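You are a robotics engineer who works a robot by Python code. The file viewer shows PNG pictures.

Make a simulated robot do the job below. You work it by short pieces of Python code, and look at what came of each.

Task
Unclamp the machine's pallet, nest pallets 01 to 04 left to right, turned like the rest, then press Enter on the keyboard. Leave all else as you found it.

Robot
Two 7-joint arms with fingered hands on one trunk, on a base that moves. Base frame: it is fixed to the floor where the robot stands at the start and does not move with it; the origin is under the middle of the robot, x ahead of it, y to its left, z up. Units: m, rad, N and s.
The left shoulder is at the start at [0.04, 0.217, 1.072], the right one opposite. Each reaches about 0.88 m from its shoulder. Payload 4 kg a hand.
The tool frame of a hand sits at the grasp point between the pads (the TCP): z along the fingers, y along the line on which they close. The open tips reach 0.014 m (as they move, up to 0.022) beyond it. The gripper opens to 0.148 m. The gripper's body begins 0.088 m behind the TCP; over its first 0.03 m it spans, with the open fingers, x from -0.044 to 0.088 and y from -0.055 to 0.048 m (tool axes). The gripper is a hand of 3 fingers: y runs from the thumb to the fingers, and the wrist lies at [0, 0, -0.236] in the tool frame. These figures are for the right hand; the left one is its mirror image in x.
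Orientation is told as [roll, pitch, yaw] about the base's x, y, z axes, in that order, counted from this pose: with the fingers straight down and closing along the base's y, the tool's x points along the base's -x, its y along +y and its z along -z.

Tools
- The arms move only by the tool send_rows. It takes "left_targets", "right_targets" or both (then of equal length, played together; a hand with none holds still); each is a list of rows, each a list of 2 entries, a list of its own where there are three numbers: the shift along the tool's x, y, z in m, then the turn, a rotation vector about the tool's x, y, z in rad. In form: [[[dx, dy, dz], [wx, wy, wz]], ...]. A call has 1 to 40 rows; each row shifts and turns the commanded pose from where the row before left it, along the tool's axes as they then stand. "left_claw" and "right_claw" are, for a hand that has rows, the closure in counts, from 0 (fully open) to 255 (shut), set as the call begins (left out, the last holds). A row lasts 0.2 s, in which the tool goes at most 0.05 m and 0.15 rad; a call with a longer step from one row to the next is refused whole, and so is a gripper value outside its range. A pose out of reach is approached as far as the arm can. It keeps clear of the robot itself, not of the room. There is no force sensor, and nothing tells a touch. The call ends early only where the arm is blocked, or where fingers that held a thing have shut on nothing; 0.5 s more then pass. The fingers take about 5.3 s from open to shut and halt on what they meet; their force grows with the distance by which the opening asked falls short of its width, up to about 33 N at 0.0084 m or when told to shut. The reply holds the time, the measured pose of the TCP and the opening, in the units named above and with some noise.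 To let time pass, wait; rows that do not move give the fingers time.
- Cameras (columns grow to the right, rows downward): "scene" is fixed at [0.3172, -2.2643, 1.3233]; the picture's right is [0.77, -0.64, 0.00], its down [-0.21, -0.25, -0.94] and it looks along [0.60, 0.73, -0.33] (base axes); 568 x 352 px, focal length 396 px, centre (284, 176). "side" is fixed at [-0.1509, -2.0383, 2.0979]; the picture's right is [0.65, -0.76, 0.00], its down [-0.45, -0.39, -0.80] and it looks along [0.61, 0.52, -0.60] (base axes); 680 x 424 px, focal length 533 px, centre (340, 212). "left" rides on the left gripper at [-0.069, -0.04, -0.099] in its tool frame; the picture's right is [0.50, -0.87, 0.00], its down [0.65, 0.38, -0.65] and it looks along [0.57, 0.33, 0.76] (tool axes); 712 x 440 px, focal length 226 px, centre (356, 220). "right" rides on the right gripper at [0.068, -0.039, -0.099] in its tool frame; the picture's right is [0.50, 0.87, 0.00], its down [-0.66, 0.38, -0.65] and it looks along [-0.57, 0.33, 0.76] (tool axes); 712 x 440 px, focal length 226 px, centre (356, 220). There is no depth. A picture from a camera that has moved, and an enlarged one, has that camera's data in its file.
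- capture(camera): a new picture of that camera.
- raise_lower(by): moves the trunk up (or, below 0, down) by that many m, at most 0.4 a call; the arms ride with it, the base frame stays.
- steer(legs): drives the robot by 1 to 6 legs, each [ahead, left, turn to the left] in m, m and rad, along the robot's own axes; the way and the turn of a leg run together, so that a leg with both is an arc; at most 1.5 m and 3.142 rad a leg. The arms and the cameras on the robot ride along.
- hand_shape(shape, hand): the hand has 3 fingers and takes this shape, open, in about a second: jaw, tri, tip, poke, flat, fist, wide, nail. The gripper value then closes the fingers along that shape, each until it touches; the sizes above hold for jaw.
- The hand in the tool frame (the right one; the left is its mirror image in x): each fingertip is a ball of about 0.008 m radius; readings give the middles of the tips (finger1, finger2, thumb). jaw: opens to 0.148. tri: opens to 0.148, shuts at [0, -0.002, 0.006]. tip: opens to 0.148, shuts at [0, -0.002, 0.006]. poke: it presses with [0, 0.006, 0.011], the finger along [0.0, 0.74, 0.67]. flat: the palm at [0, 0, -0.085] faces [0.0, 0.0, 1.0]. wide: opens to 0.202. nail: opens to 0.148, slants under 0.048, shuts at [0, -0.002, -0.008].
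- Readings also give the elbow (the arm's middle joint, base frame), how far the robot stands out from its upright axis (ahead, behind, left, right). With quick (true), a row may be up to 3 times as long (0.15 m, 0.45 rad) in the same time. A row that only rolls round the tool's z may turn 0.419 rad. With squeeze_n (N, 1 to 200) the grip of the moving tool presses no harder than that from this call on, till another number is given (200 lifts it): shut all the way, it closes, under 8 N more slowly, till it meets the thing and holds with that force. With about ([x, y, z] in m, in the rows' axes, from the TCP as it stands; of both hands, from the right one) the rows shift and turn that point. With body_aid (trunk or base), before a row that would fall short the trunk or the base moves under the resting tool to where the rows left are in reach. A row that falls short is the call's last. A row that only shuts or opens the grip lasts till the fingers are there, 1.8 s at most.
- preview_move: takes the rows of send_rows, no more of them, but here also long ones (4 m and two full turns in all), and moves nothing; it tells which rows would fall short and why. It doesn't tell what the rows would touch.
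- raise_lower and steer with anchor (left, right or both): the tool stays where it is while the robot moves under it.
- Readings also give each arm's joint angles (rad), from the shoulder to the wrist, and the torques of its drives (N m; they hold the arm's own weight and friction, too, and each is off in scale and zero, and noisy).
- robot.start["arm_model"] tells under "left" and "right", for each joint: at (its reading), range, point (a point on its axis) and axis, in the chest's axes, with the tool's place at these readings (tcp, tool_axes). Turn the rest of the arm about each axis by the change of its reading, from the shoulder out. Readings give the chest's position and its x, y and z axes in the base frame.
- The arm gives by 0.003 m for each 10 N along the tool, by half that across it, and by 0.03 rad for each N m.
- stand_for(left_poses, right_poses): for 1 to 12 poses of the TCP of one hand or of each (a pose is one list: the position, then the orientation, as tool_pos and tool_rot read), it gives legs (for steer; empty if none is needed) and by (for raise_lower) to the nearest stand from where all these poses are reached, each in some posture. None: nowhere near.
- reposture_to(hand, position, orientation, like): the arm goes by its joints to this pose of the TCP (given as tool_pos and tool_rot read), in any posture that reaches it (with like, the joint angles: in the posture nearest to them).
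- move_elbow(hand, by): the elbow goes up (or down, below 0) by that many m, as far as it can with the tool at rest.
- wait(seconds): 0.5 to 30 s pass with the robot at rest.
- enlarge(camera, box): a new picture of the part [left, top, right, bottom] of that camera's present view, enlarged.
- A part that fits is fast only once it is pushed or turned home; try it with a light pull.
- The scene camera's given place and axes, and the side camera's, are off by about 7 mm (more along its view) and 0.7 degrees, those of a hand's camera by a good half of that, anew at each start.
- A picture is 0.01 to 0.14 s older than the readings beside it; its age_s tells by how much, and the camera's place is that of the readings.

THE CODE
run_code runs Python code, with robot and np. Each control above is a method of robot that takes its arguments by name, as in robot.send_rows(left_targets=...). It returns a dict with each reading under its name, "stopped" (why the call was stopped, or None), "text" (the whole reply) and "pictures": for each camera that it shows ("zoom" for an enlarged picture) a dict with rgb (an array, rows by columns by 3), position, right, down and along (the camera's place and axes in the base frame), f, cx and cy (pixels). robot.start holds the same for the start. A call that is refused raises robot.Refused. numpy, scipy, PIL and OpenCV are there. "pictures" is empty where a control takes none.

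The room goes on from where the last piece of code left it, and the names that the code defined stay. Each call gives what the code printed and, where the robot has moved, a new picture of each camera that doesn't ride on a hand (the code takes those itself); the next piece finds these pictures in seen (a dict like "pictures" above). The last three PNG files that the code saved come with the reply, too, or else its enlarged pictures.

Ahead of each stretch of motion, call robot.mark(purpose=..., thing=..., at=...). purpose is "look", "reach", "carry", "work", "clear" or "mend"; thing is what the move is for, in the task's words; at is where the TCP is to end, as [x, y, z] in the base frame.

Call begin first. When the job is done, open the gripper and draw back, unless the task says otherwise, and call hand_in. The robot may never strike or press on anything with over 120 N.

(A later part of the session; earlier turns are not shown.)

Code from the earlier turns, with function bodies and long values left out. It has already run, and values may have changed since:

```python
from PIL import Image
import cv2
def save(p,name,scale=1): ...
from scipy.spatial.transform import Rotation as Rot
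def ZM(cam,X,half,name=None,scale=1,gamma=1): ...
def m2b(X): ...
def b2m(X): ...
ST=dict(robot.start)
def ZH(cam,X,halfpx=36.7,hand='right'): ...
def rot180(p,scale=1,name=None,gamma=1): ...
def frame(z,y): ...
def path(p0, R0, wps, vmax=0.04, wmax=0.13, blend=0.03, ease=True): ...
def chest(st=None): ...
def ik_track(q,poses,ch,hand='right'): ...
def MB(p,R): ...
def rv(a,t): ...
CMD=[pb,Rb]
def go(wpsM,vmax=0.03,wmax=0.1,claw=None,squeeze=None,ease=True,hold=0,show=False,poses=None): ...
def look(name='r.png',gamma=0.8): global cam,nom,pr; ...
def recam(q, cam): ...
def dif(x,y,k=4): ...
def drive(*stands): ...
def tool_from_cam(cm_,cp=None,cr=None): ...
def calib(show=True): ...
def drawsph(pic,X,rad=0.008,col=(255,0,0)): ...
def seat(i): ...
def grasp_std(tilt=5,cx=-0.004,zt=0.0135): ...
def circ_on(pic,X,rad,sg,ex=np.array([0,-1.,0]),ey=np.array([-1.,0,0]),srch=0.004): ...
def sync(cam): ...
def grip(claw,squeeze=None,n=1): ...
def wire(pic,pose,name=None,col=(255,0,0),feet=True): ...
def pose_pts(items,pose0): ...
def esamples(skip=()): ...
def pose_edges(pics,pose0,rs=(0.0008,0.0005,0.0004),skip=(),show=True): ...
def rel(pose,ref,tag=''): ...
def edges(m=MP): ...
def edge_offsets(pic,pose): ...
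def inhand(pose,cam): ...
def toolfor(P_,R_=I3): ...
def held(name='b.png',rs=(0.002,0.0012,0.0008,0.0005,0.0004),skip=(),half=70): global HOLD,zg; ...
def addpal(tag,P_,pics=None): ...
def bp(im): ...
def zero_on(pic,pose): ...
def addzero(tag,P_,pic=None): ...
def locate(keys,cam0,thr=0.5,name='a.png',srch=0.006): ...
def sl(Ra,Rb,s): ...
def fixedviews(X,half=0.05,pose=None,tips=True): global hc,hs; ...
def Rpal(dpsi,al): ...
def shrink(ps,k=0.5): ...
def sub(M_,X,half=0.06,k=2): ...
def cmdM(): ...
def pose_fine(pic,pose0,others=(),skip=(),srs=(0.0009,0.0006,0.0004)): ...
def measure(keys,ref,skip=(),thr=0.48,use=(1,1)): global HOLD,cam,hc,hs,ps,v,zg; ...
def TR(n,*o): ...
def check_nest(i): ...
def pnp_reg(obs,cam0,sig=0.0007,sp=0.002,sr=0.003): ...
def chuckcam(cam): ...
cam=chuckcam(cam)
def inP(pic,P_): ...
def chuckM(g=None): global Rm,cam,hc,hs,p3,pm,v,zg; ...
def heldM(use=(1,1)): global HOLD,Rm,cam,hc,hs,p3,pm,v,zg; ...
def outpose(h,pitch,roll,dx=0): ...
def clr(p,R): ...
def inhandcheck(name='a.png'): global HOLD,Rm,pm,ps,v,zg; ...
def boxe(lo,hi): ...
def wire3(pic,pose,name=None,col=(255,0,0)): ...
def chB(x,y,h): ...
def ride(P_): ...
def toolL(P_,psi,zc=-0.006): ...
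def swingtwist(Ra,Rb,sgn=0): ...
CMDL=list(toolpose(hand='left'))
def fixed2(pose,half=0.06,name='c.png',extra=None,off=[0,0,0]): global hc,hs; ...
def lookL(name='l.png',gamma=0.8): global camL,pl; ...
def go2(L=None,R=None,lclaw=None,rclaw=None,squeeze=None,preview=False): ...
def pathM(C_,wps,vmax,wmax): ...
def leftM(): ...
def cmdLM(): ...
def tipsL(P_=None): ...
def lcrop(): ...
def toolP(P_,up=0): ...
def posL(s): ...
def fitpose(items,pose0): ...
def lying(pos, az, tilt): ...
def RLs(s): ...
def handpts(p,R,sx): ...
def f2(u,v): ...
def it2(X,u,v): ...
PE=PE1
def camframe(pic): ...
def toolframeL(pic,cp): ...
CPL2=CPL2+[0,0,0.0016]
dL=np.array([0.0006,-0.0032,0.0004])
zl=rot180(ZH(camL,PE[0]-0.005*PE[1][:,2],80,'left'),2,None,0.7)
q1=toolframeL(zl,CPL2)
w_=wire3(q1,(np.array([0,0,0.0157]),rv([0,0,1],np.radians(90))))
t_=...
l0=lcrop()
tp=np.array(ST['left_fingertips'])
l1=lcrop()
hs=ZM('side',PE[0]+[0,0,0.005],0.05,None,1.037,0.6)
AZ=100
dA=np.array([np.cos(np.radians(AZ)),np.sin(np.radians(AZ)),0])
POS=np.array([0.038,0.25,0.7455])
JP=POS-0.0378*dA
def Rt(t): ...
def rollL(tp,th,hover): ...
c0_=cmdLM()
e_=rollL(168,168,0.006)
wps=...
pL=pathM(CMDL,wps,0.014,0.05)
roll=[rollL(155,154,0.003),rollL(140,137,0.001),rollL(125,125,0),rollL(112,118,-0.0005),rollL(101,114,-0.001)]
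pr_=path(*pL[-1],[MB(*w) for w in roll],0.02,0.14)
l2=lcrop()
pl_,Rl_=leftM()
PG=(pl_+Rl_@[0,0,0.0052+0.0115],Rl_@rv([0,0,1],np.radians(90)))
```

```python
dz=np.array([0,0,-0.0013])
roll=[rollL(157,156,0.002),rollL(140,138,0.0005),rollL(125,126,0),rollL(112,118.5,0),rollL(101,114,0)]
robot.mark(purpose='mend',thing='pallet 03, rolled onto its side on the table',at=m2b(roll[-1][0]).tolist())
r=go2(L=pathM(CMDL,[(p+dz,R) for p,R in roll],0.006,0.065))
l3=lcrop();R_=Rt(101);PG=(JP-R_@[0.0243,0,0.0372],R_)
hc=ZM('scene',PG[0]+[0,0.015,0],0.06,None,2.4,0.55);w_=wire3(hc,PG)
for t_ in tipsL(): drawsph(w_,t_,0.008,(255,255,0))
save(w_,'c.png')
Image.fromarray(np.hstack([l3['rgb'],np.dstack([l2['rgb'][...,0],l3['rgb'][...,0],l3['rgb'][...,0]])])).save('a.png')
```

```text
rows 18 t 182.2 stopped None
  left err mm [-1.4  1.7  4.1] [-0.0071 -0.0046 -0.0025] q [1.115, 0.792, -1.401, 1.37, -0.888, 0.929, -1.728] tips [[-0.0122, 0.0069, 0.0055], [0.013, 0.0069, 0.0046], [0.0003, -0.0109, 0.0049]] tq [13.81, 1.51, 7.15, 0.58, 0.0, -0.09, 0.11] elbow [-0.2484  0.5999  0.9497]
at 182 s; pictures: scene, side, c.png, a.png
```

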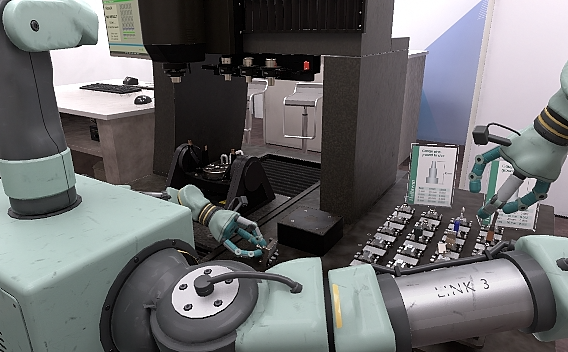

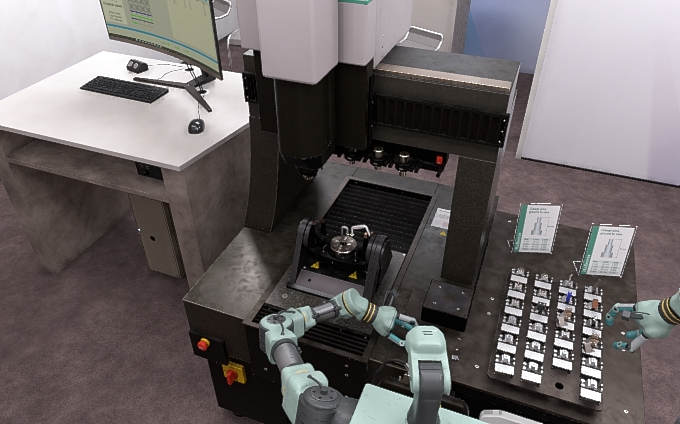

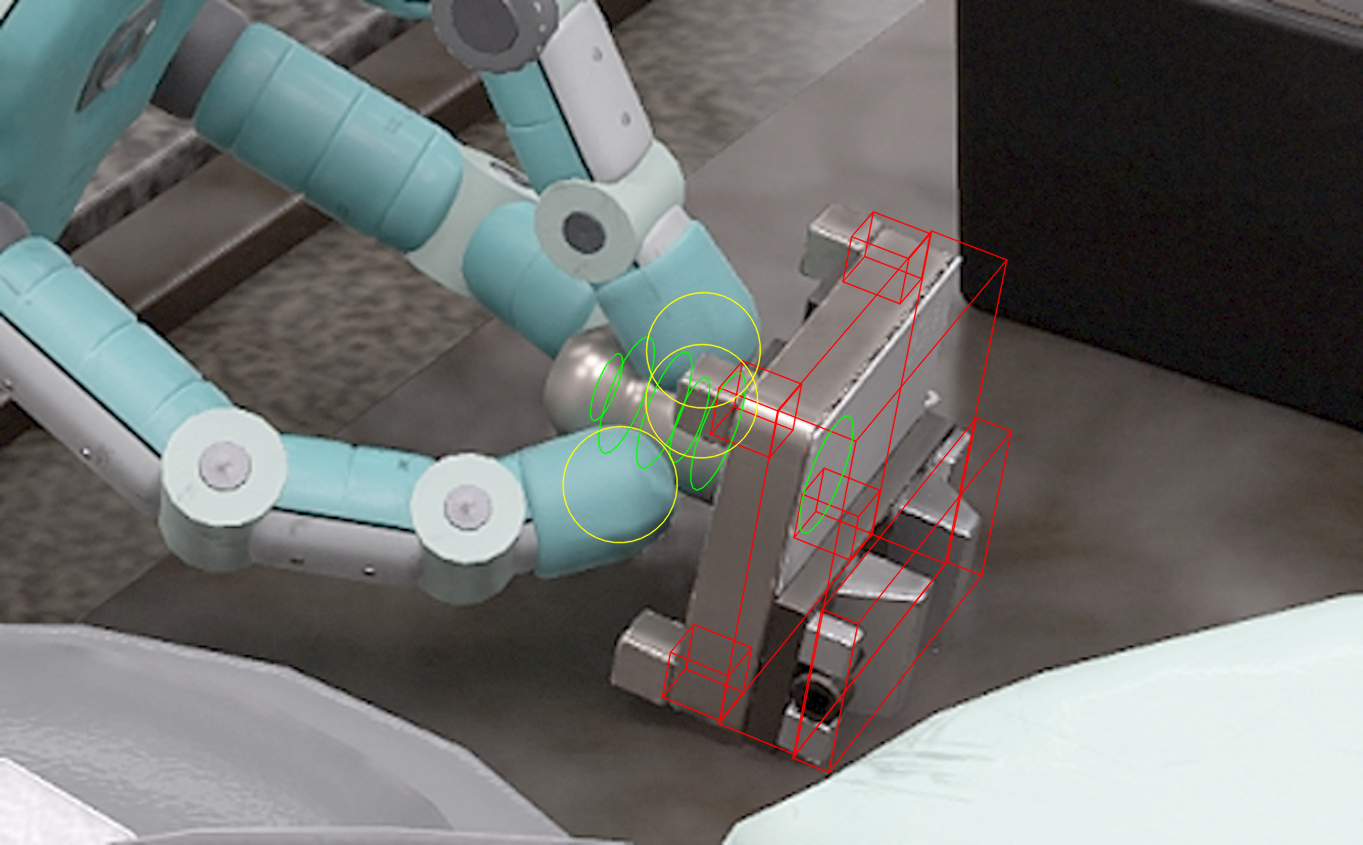

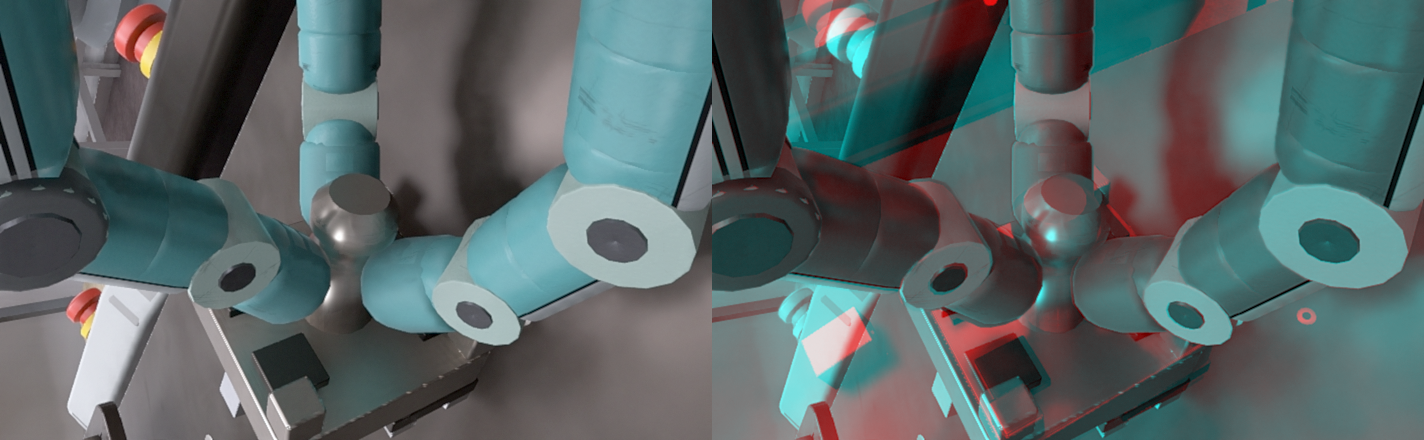

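```python
c0_=cmdLM()
r=go2(L=pathM(CMDL,[(c0_[0]+[0,0,-0.0052]+0.004*dA,Rt(111)@rv([0,0,1],np.radians(-90)))],0.002,0.03))
r=go2(L=[tuple(CMDL)],lclaw=192)
R_=Rt(90);PG=(POS+0.007*dA-R_@[0.0262,0,0],R_)
hc=ZM('scene',PG[0]+[0,0.01,0],0.055,'b.png',2.4,0.55);w_=wire3(hc,PG)
for t_ in tipsL(): drawsph(w_,t_,0.008,(255,255,0))
save(w_,'c.png')
vl=lookL(None);zl=rot180(ZH(camL,PG[0],85,'left'),2,'a.png',0.6)
```

```text
rows 6 t 184.0 stopped None
  left err mm [-1.6  2.3  6.3] [-0.0139 -0.0048 -0.0005] q [1.058, 0.785, -1.347, 1.332, -0.841, 0.963, -1.82] tips [[-0.0122, 0.0069, 0.0055], [0.013, 0.0069, 0.0046], [0.0003, -0.0109, 0.0049]] tq [12.06, 2.91, 4.71, -0.03, -0.64, -0.2, 0.07] elbow [-0.2554  0.5993  0.9331]
rows 1 t 185.6 stopped None
  left err mm [-1.   2.5  2.4] [ 0.0002  0.0018 -0.0015] q [1.059, 0.784, -1.358, 1.332, -0.85, 0.958, -1.812] tips [[-0.0222, 0.0129, 0.0061], [0.022, 0.0135, 0.0055], [-0.0008, -0.0267, 0.0058]] tq [16.02, 1.67, 9.34, 1.71, 0.55, 0.13, 0.11] elbow [-0.2554  0.5993  0.9331]
at 186 s; pictures: scene, side, b.png, c.png, a.png
```

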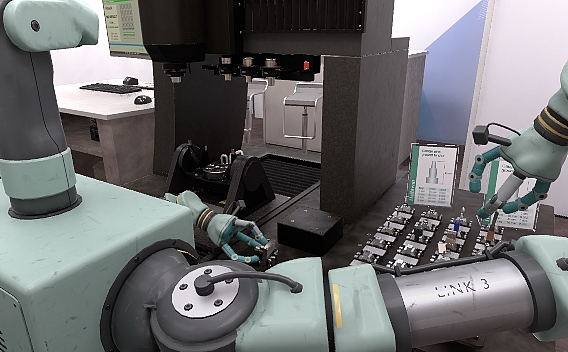

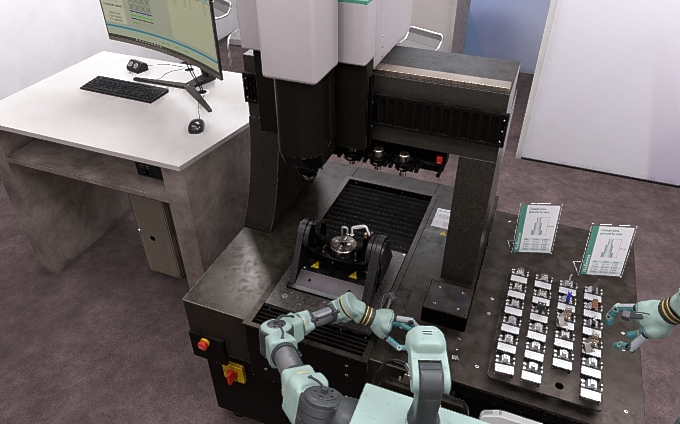

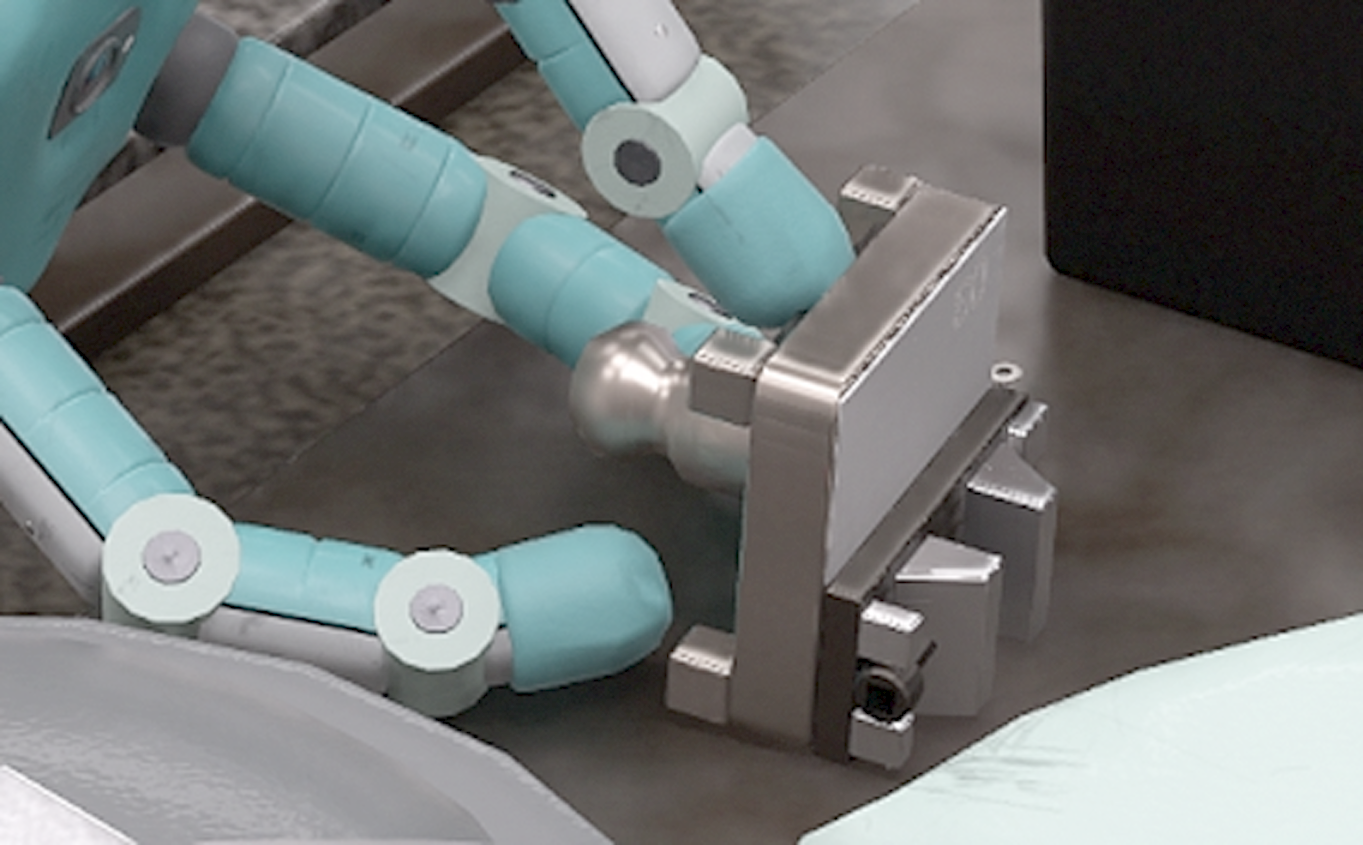

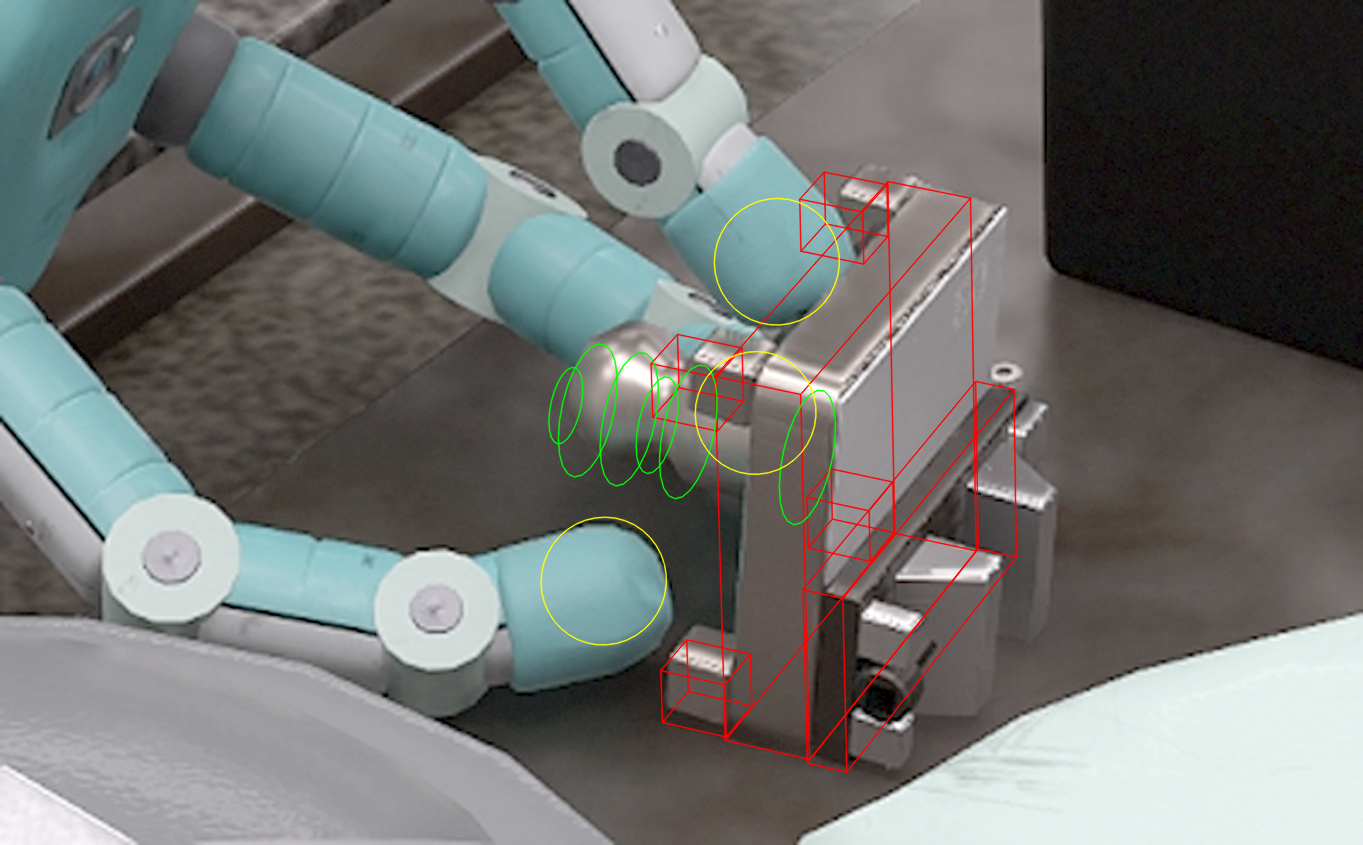

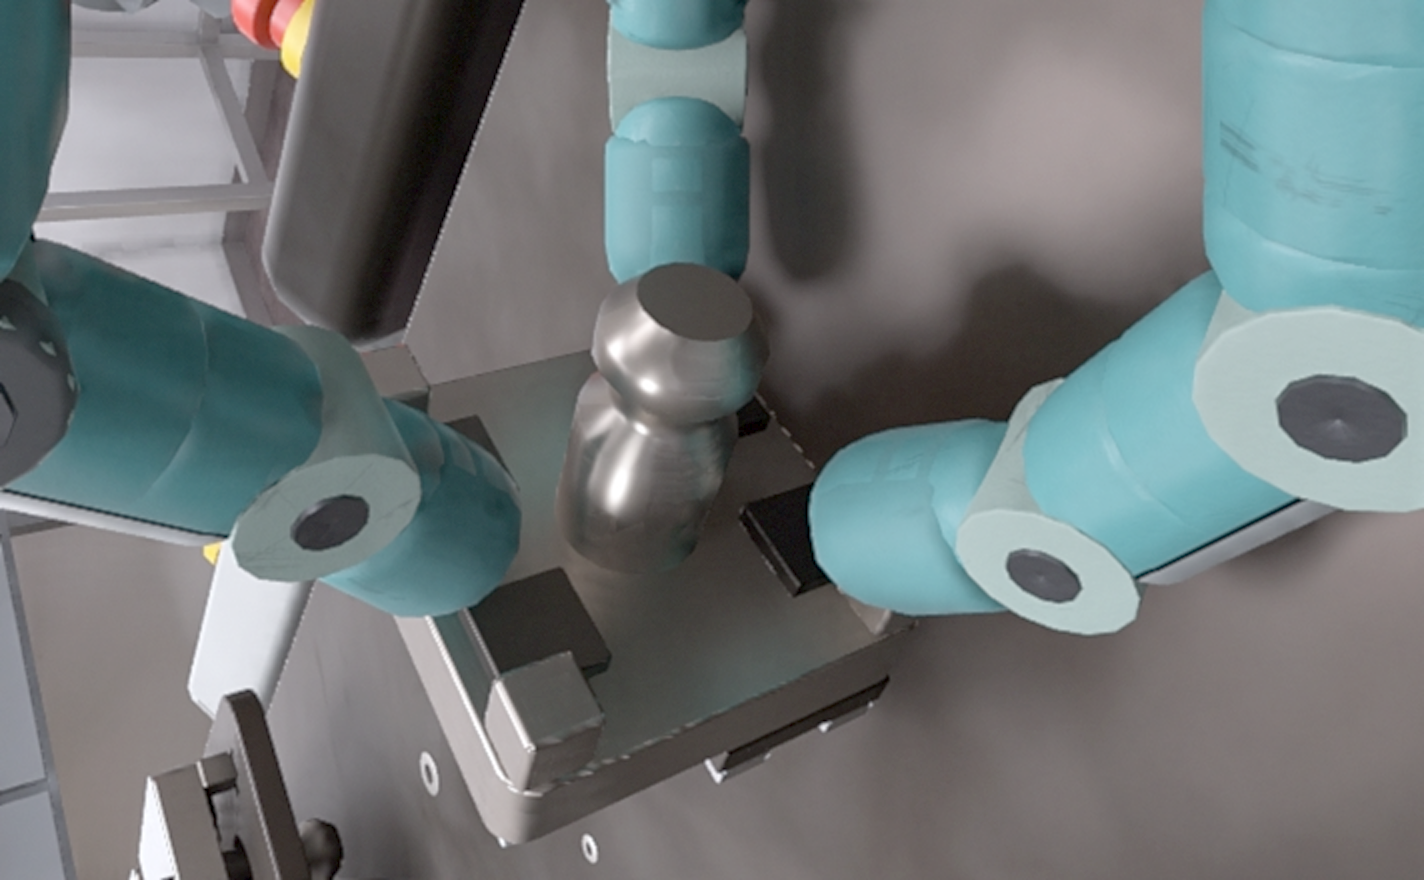

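```python
cL=cmdLM();cR=cmdM()
Rdef=np.array([[-1.,0,0],[0,1,0],[0,0,-1]])
parkL=(np.array([-0.15,0.5,1.09]),rv([0,0,1],np.radians(-10))@Rdef)
pL=pathM(CMDL,[(cL[0]+0.034*dA+[0,0,0.002],cL[1],0.008),(cL[0]+0.06*dA+[-0.005,0,0.03],cL[1],0.018),(np.array([-0.08,0.42,0.95]),sl(cL[1],parkL[1],0.4)),parkL],0.025,0.1)
PIV=POS+0.0065*dA
def thumbat(s,h,el,r_=0.033):
    R=frame(dA*np.cos(np.radians(el))+[0,0,-np.sin(np.radians(el))],-dA);return PIV+s*dA+[0,0,h]-R@[0,-r_,0.006],R
preT=thumbat(-0.055,0.062,62)
pR=pathM(CMD,[(np.array([0.035,0.02,0.95]),sl(cR[1],preT[1],0.65)),(preT[0]+[0,-0.025,0.04],preT[1]),preT+(0.012,)],0.022,0.1)
go2(L=pL,R=pR,preview=True);print(len(pL),len(pR))
for (q,e2,el),(p_,R_) in list(zip(ik_track(ST['right_joint angles'],pR,chest()),pR))[::-3]: print(b2m(p_).round(3),'wrist',b2m(p_-0.236*R_[:,2]).round(3),'cam',b2m(p_+R_@[0.069,-0.04,-0.099]).round(3),'knk',b2m(p_+R_@[0.053,0.031,-0.048]).round(3),b2m(p_+R_@[-0.053,0.031,-0.048]).round(3),'tip',b2m(p_+R_@[0.029,0.016,0.006]).round(3),q.round(2),round(e2,2),el.round(2))
```

```text
27 every row is in reach
left fingertips at the last pose, as now bent (base frame): [[0.611, -1.33, 1.09], [0.567, -1.337, 1.09], [0.595, -1.373, 1.09]]
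right fingertips at the last pose, as now bent (base frame): [[0.921, -1.587, 0.79], [0.87, -1.615, 0.79], [0.874, -1.563, 0.813]]
24 27
[0.052 0.171 0.797] wrist [0.071 0.061 1.006] cam [0.122 0.172 0.904] knk [0.113 0.131 0.825] [0.008 0.112 0.825] tip [0.083 0.165 0.784] [ 1.5   0.22 -1.66  1.06  2.36 -1.38  2.52] 0.0 [-0.13 -0.13  1.04]
[0.052 0.158 0.817] wrist [0.071 0.049 1.027] cam [0.122 0.159 0.924] knk [0.113 0.118 0.845] [0.008 0.1   0.845] tip [0.083 0.152 0.805] [ 1.54  0.25 -1.65  1.09  2.39 -1.41  2.54] 0.0 [-0.14 -0.14  1.05]
[0.05  0.129 0.852] wrist [0.067 0.022 1.063] cam [0.115 0.134 0.962] knk [0.112 0.092 0.883] [0.008 0.068 0.879] tip [0.081 0.124 0.841] [ 1.6   0.33 -1.64  1.17  2.42 -1.46  2.52] 0.0 [-0.14 -0.17  1.07]
[0.043 0.08  0.896] wrist [ 0.052 -0.021  1.11 ] cam [0.094 0.097 1.012] knk [0.106 0.054 0.934] [0.009 0.014 0.919] tip [0.076 0.081 0.888] [ 1.66  0.45 -1.6   1.29  2.44 -1.55  2.41] 0.0 [-0.16 -0.21  1.1 ]
[0.037 0.032 0.939] wrist [ 0.037 -0.066  1.155] cam [0.071 0.057 1.06 ] knk [0.098 0.016 0.985] [ 0.011 -0.039  0.96 ] tip [0.07  0.037 0.935] [ 1.73  0.56 -1.56  1.36  2.47 -1.66  2.27] 0.0 [-0.18 -0.24  1.12]
[ 0.029 -0.026  0.967] wrist [ 0.019 -0.12   1.184] cam [0.044 0.005 1.09 ] knk [ 0.086 -0.031  1.02 ] [ 0.013 -0.1    0.987] tip [ 0.061 -0.015  0.967] [ 1.75  0.69 -1.5   1.42  2.49 -1.76  2.08] 0.0 [-0.2  -0.28  1.12]
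[ 0.021 -0.087  0.99 ] wrist [-0.    -0.18   1.207] cam [ 0.015 -0.053  1.112] knk [ 0.071 -0.082  1.05 ] [ 0.015 -0.163  1.01 ] tip [ 0.051 -0.071  0.993] [ 1.77  0.81 -1.44  1.44  2.52 -1.86  1.86] 0.0 [-0.23 -0.32  1.12]
[ 0.013 -0.148  1.012] wrist [-0.019 -0.242  1.228] cam [-0.014 -0.115  1.132] knk [ 0.054 -0.134  1.078] [ 0.018 -0.224  1.033] tip [ 0.039 -0.127  1.019] [ 1.78  0.91 -1.37  1.42  2.56 -1.97  1.61] 0.0 [-0.26 -0.35  1.12]
[ 0.005 -0.209  1.035] wrist [-0.037 -0.305  1.247] cam [-0.042 -0.18   1.15 ] knk [ 0.034 -0.188  1.104] [ 0.02  -0.283  1.059] tip [ 0.026 -0.184  1.044] [ 1.78  1.   -1.3   1.35  2.61 -2.09  1.35] 0.0 [-0.28 -0.37  1.12]
at 186 s; pictures: scene, side
```

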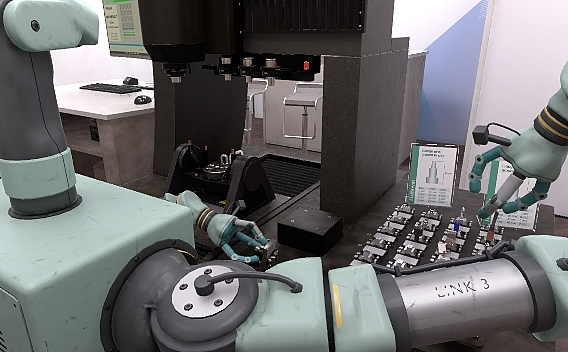

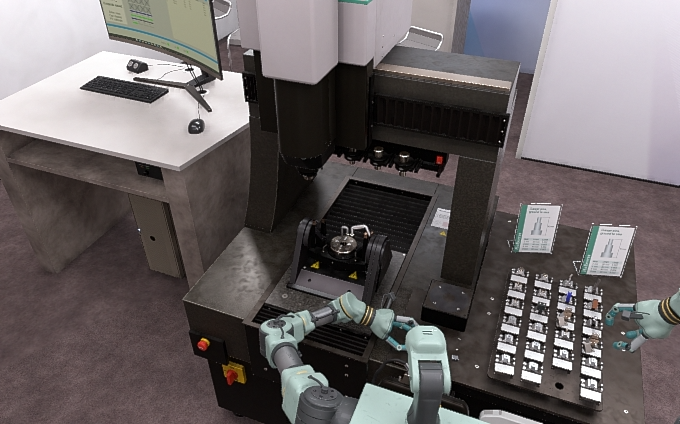

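```python
robot.mark(purpose='mend',thing='pallet 03, standing on its side on the table',at=m2b(preT[0]).tolist())
r=go2(L=pL,R=pR)
v=look();cam=locate(['t9','t10','t7','t6','b3'],cam,name=None);v=recam(v,cam)
zg=rot180(ZH(cam,PG[0]-0.02*dA,80),2,'a.png',0.6)
fixed2(PG,0.055,off=-0.012*dA)
```

```text
rows 27 t 192.1 stopped None
  left err mm [-1.   0.   0.1] [ 0.0002  0.0048 -0.0014] q [2.423, 1.04, -1.854, 1.794, -2.023, 2.485, -1.936] tips [[-0.0222, 0.0129, 0.0061], [0.022, 0.0135, 0.0055], [-0.0008, -0.0267, 0.0058]] tq [11.24, -6.77, 7.82, -2.72, -0.01, 0.04, 0.09] elbow [-0.3542  0.6612  1.2208]
  right err mm [ 1.   1.7 -1.2] [ 0.0004  0.0008 -0.0029] q [1.51, 0.232, -1.663, 1.087, 2.358, -1.361, 2.532] tips [[0.0284, 0.0162, 0.0061], [-0.0295, 0.0161, 0.0063], [0.0001, -0.0329, 0.0062]] tq [19.92, 0.29, 5.65, -0.08, 0.36, 0.3, -0.02] elbow [-0.1367 -0.1262  1.0401]
nom-cmd mm [ 0.6  3.2 -0.4] [ 0.0002 -0.0001 -0.0033]
{'t10': [-0.02, 0.01], 't7': [0.02, -0.01]}
tool true-cmd mm [ 1.21  3.33 -0.42] [ 0.0006 -0.0004 -0.0023]
at 192 s; pictures: scene, side, r.png, a.png, c.png
```

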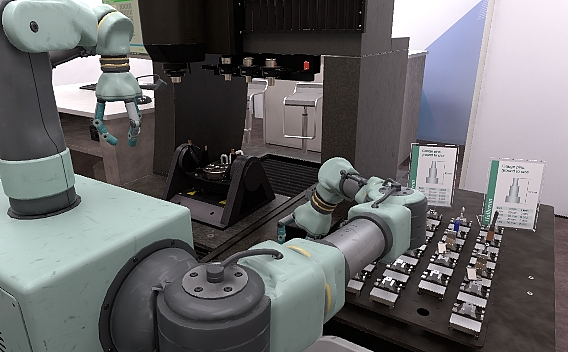

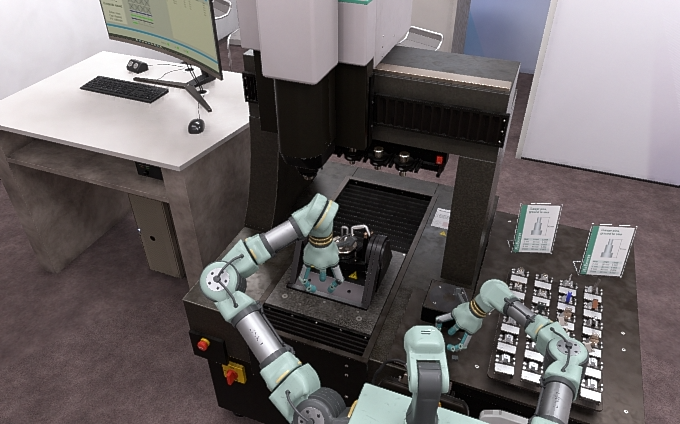

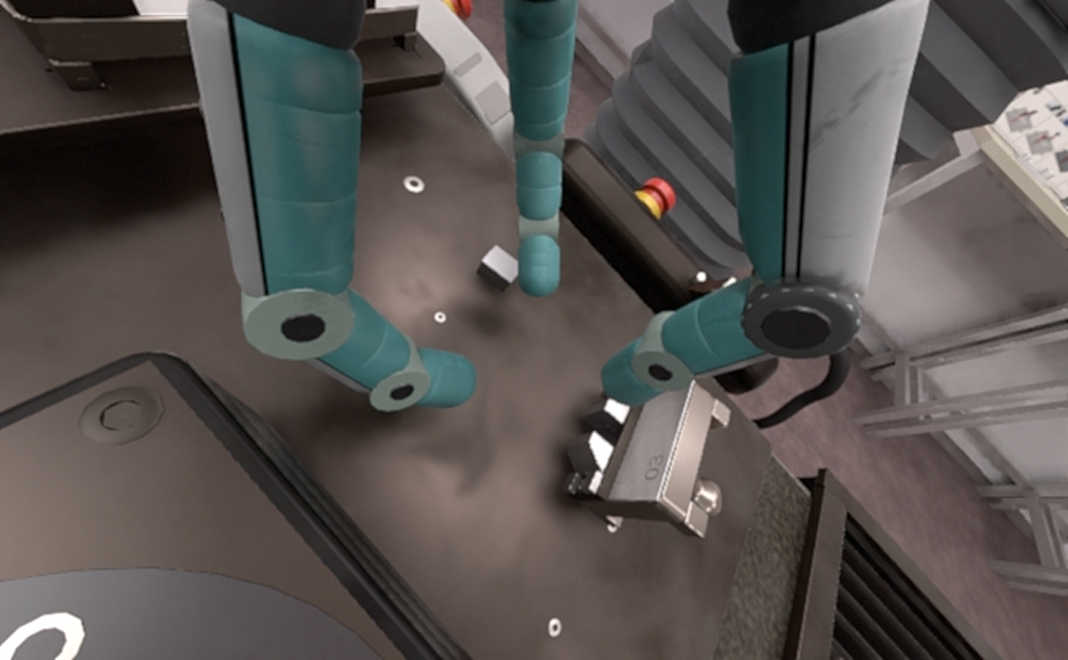

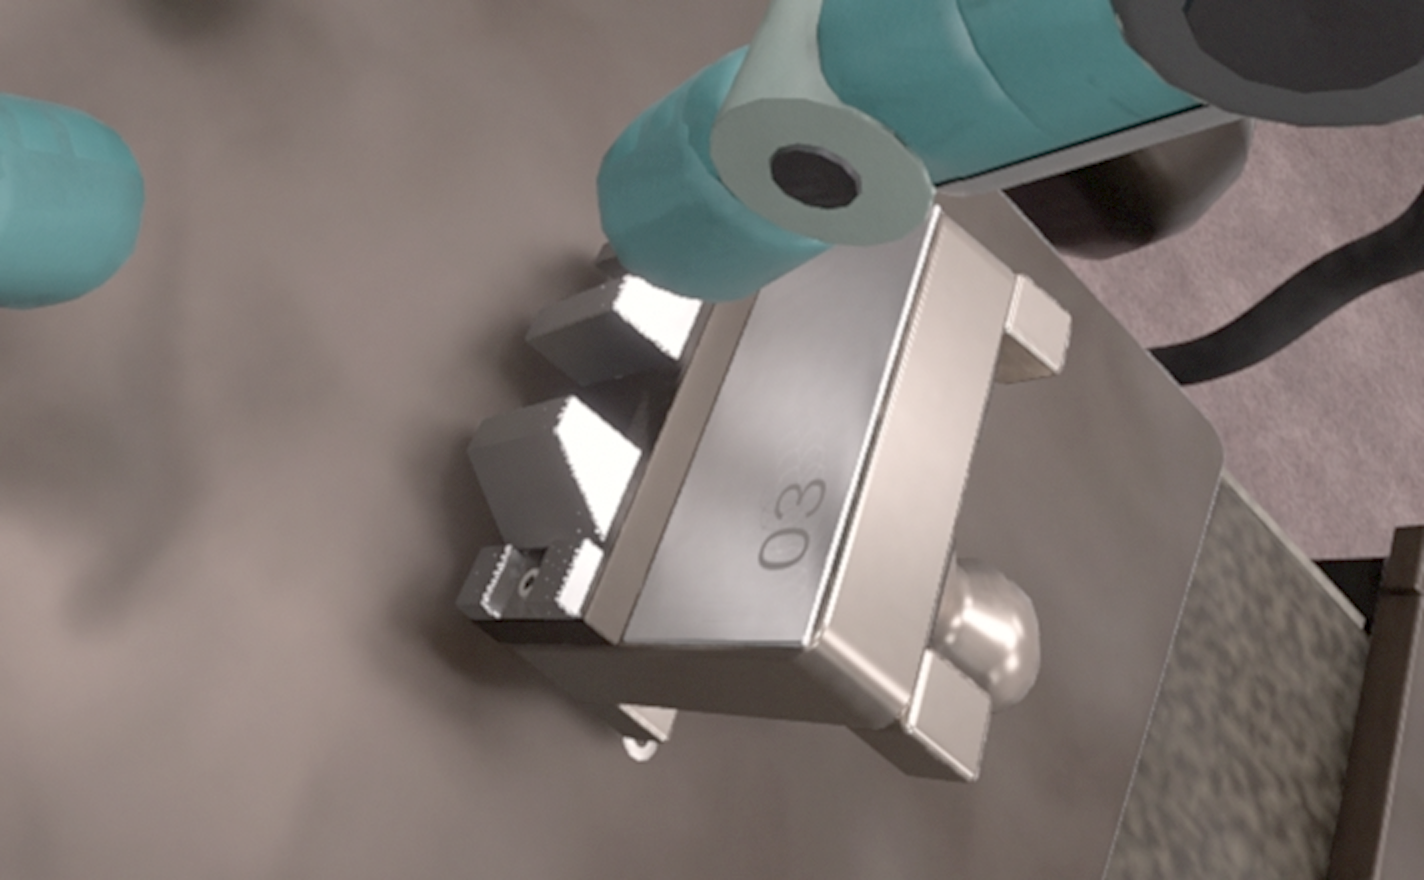

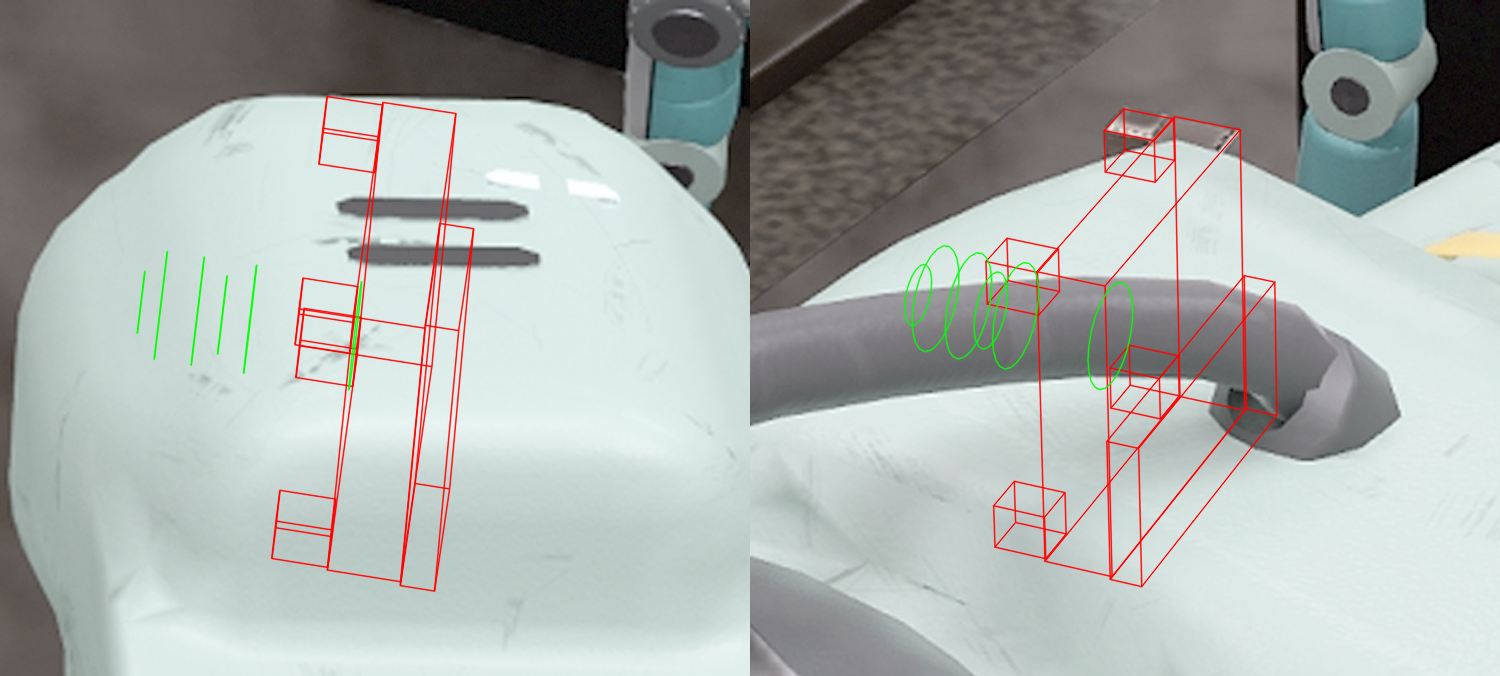

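```python
PS_=fitpose([(zg,(-19.7,16.4,20.8),(783,549)),(zg,(13.7,23.1,26.5),(529,582)),(zg,(1.2,26.5,20.8),(620,643)),(zg,(-26.2,26.2,0),(974,781)),(zg,(-26.2,-18.5,0),(1061,373)),(zg,(-26.2,-26.2,0),(1072,317)),(zg,(26.2,26.2,0),(665,742))],PG)
print(PS_[0]-PG[0],np.degrees(Rot.from_matrix(PS_[1]@PG[1].T).as_rotvec()))
sync(cam)
PIV=PS_[0]+PS_[1]@[0.0262,0,0];PIV[2]=0.7455;print(PIV)
robot.mark(purpose='mend',thing='pallet 03, leaned onto its spigot',at=m2b(thumbat(-0.002,0.054,62)[0]).tolist())
r=go([thumbat(-0.036,0.047,62)+(0.008,),thumbat(-0.018,0.052,62),thumbat(-0.001,0.054,62)],vmax=0.0035)
PLy=lying(PIV,AZ,50.5)
v=look();zg=rot180(ZH(cam,PLy[0]-0.01*dA,85),2,None,0.6);wire3(zg,PLy,'a.png')
```

```text
res [ -1.  -2.   4.   4.   1.   1.  -1.   0.  -0.  -0.   1.  -0. -30.  -1.]
[-0.0005 -0.0001  0.0009] [ 1.2704  0.3245 -0.0615]
[0.0362 0.2574 0.7455]
rows 16 t 195.7 stopped None err mm [-0.  -2.  -0.8] rot [ 0.0004  0.0008 -0.0029] q [1.499, 0.133, -1.672, 1.058, 2.318, -1.316, 2.585] gap 0.0498 tips [[0.0284, 0.0162, 0.0061], [-0.0295, 0.0161, 0.0063], [0.0001, -0.0329, 0.0062]] tq [20.28, -0.64, 5.37, 0.54, 0.29, 0.37, 0.06]
nom-cmd mm [ 0.1 -0.5 -1.1] [-0.001   0.0003 -0.0033]
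at 196 s; pictures: scene, side, r.png, a.png
```

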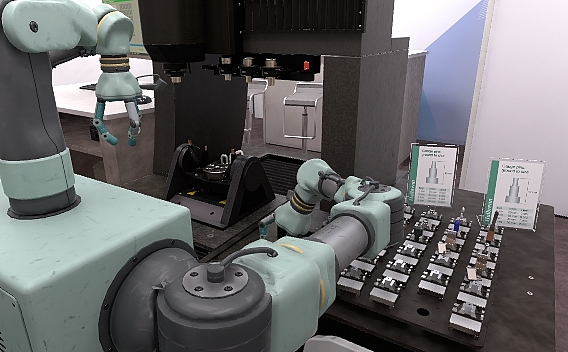

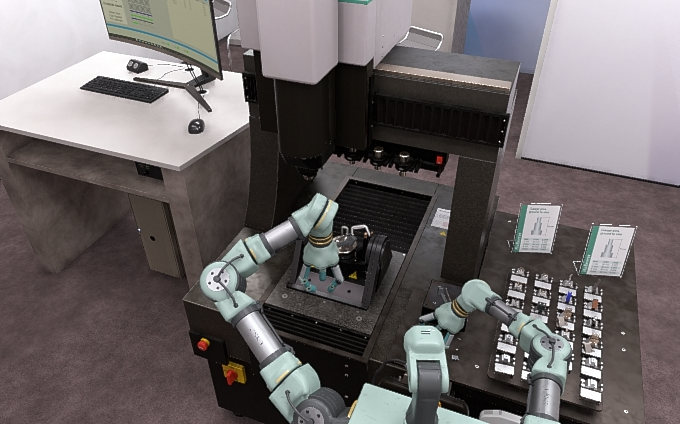

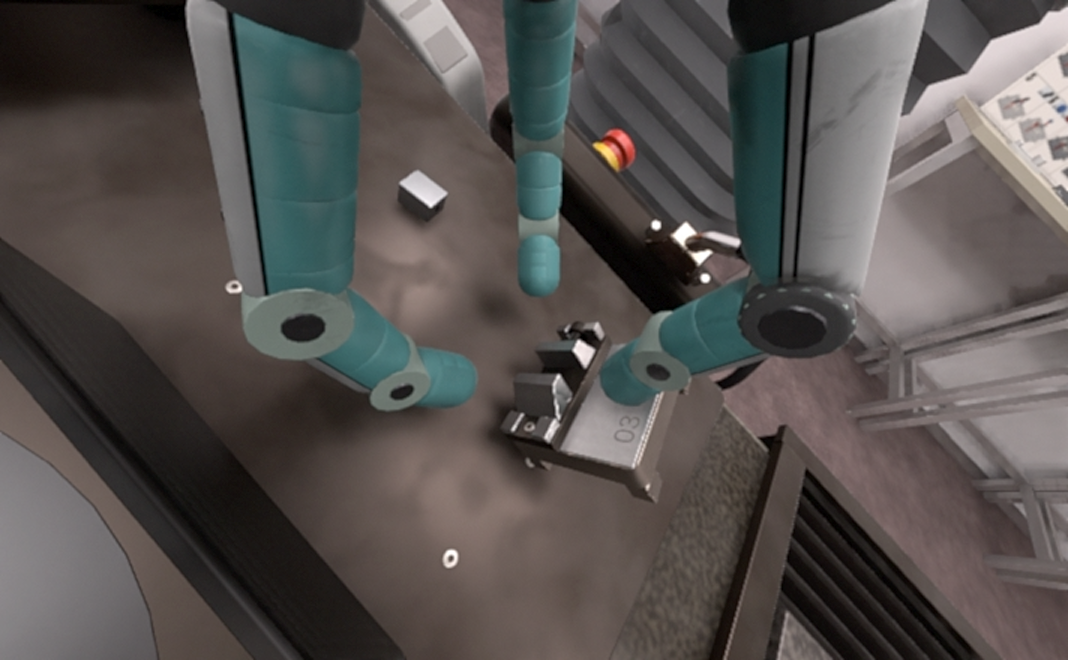

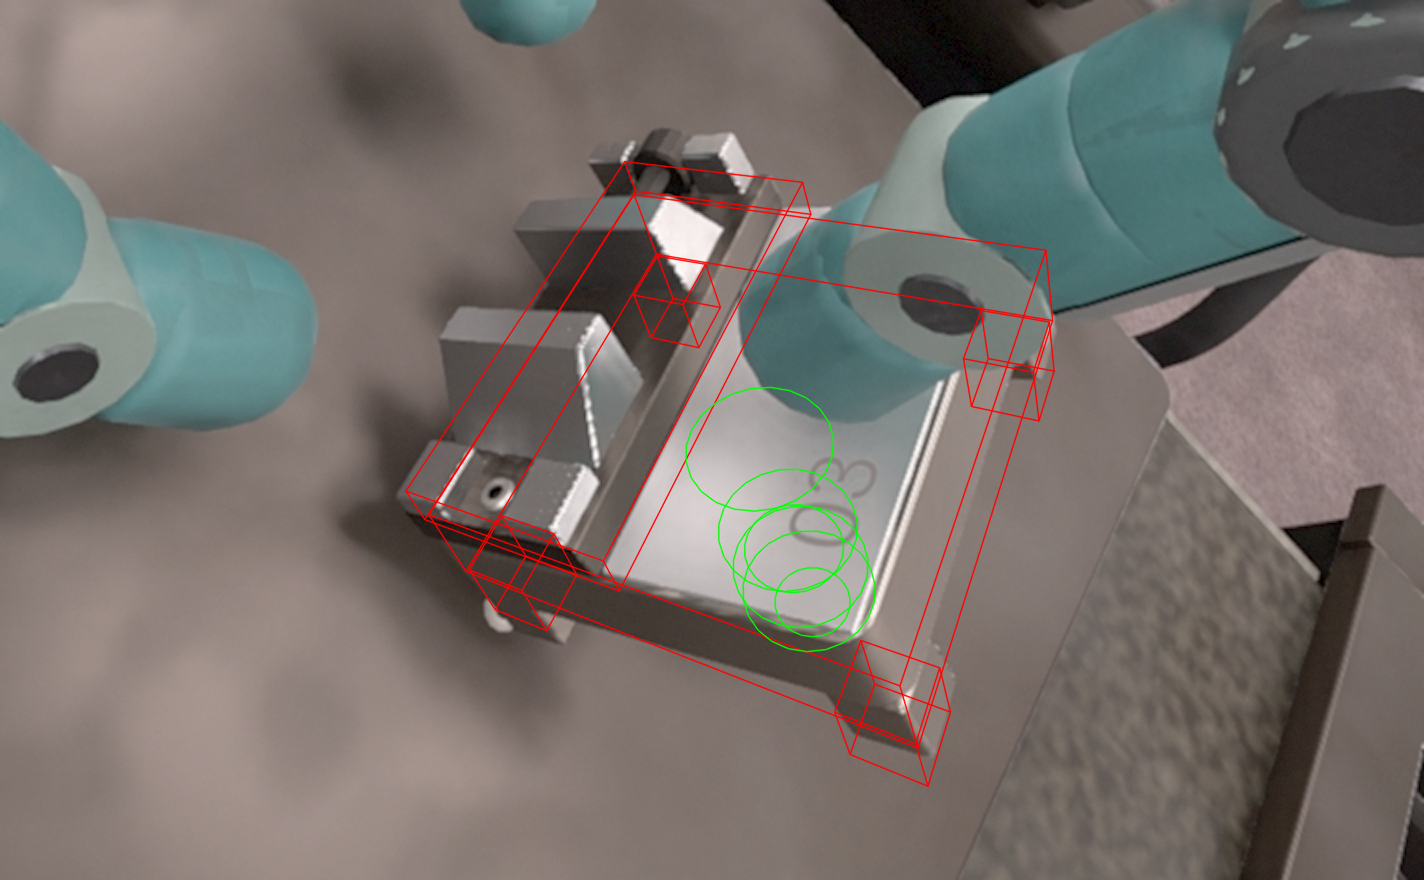

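```python
r=go([thumbat(0.006,0.0545,62)],vmax=0.003,hold=2)
v=look();cam=locate(['t10','t7'],cam,name=None);zg=rot180(ZH(cam,PLy[0]-0.005*dA,85),2,'a.png',0.6)
```

```text
rows 7 t 197.1 stopped None err mm [ 2.3 -2.7 -0.3] rot [ 0.0004  0.0008 -0.0029] q [1.499, 0.115, -1.67, 1.042, 2.318, -1.318, 2.587] gap 0.0498 tips [[0.0284, 0.0162, 0.0061], [-0.0295, 0.0161, 0.0063], [0.0001, -0.0329, 0.0062]] tq [20.19, 0.1, 5.31, 0.5, 0.33, 0.4, -0.05]
nom-cmd mm [ 1.5 -1.  -1. ] [ 0.0012 -0.0002 -0.0038]
{'t10': [-0.0, -0.0]}
tool true-cmd mm [ 1.23 -0.47 -0.56] [ 0.0014 -0.0001 -0.0038]
at 197 s; pictures: scene, side, r.png, a.png
```

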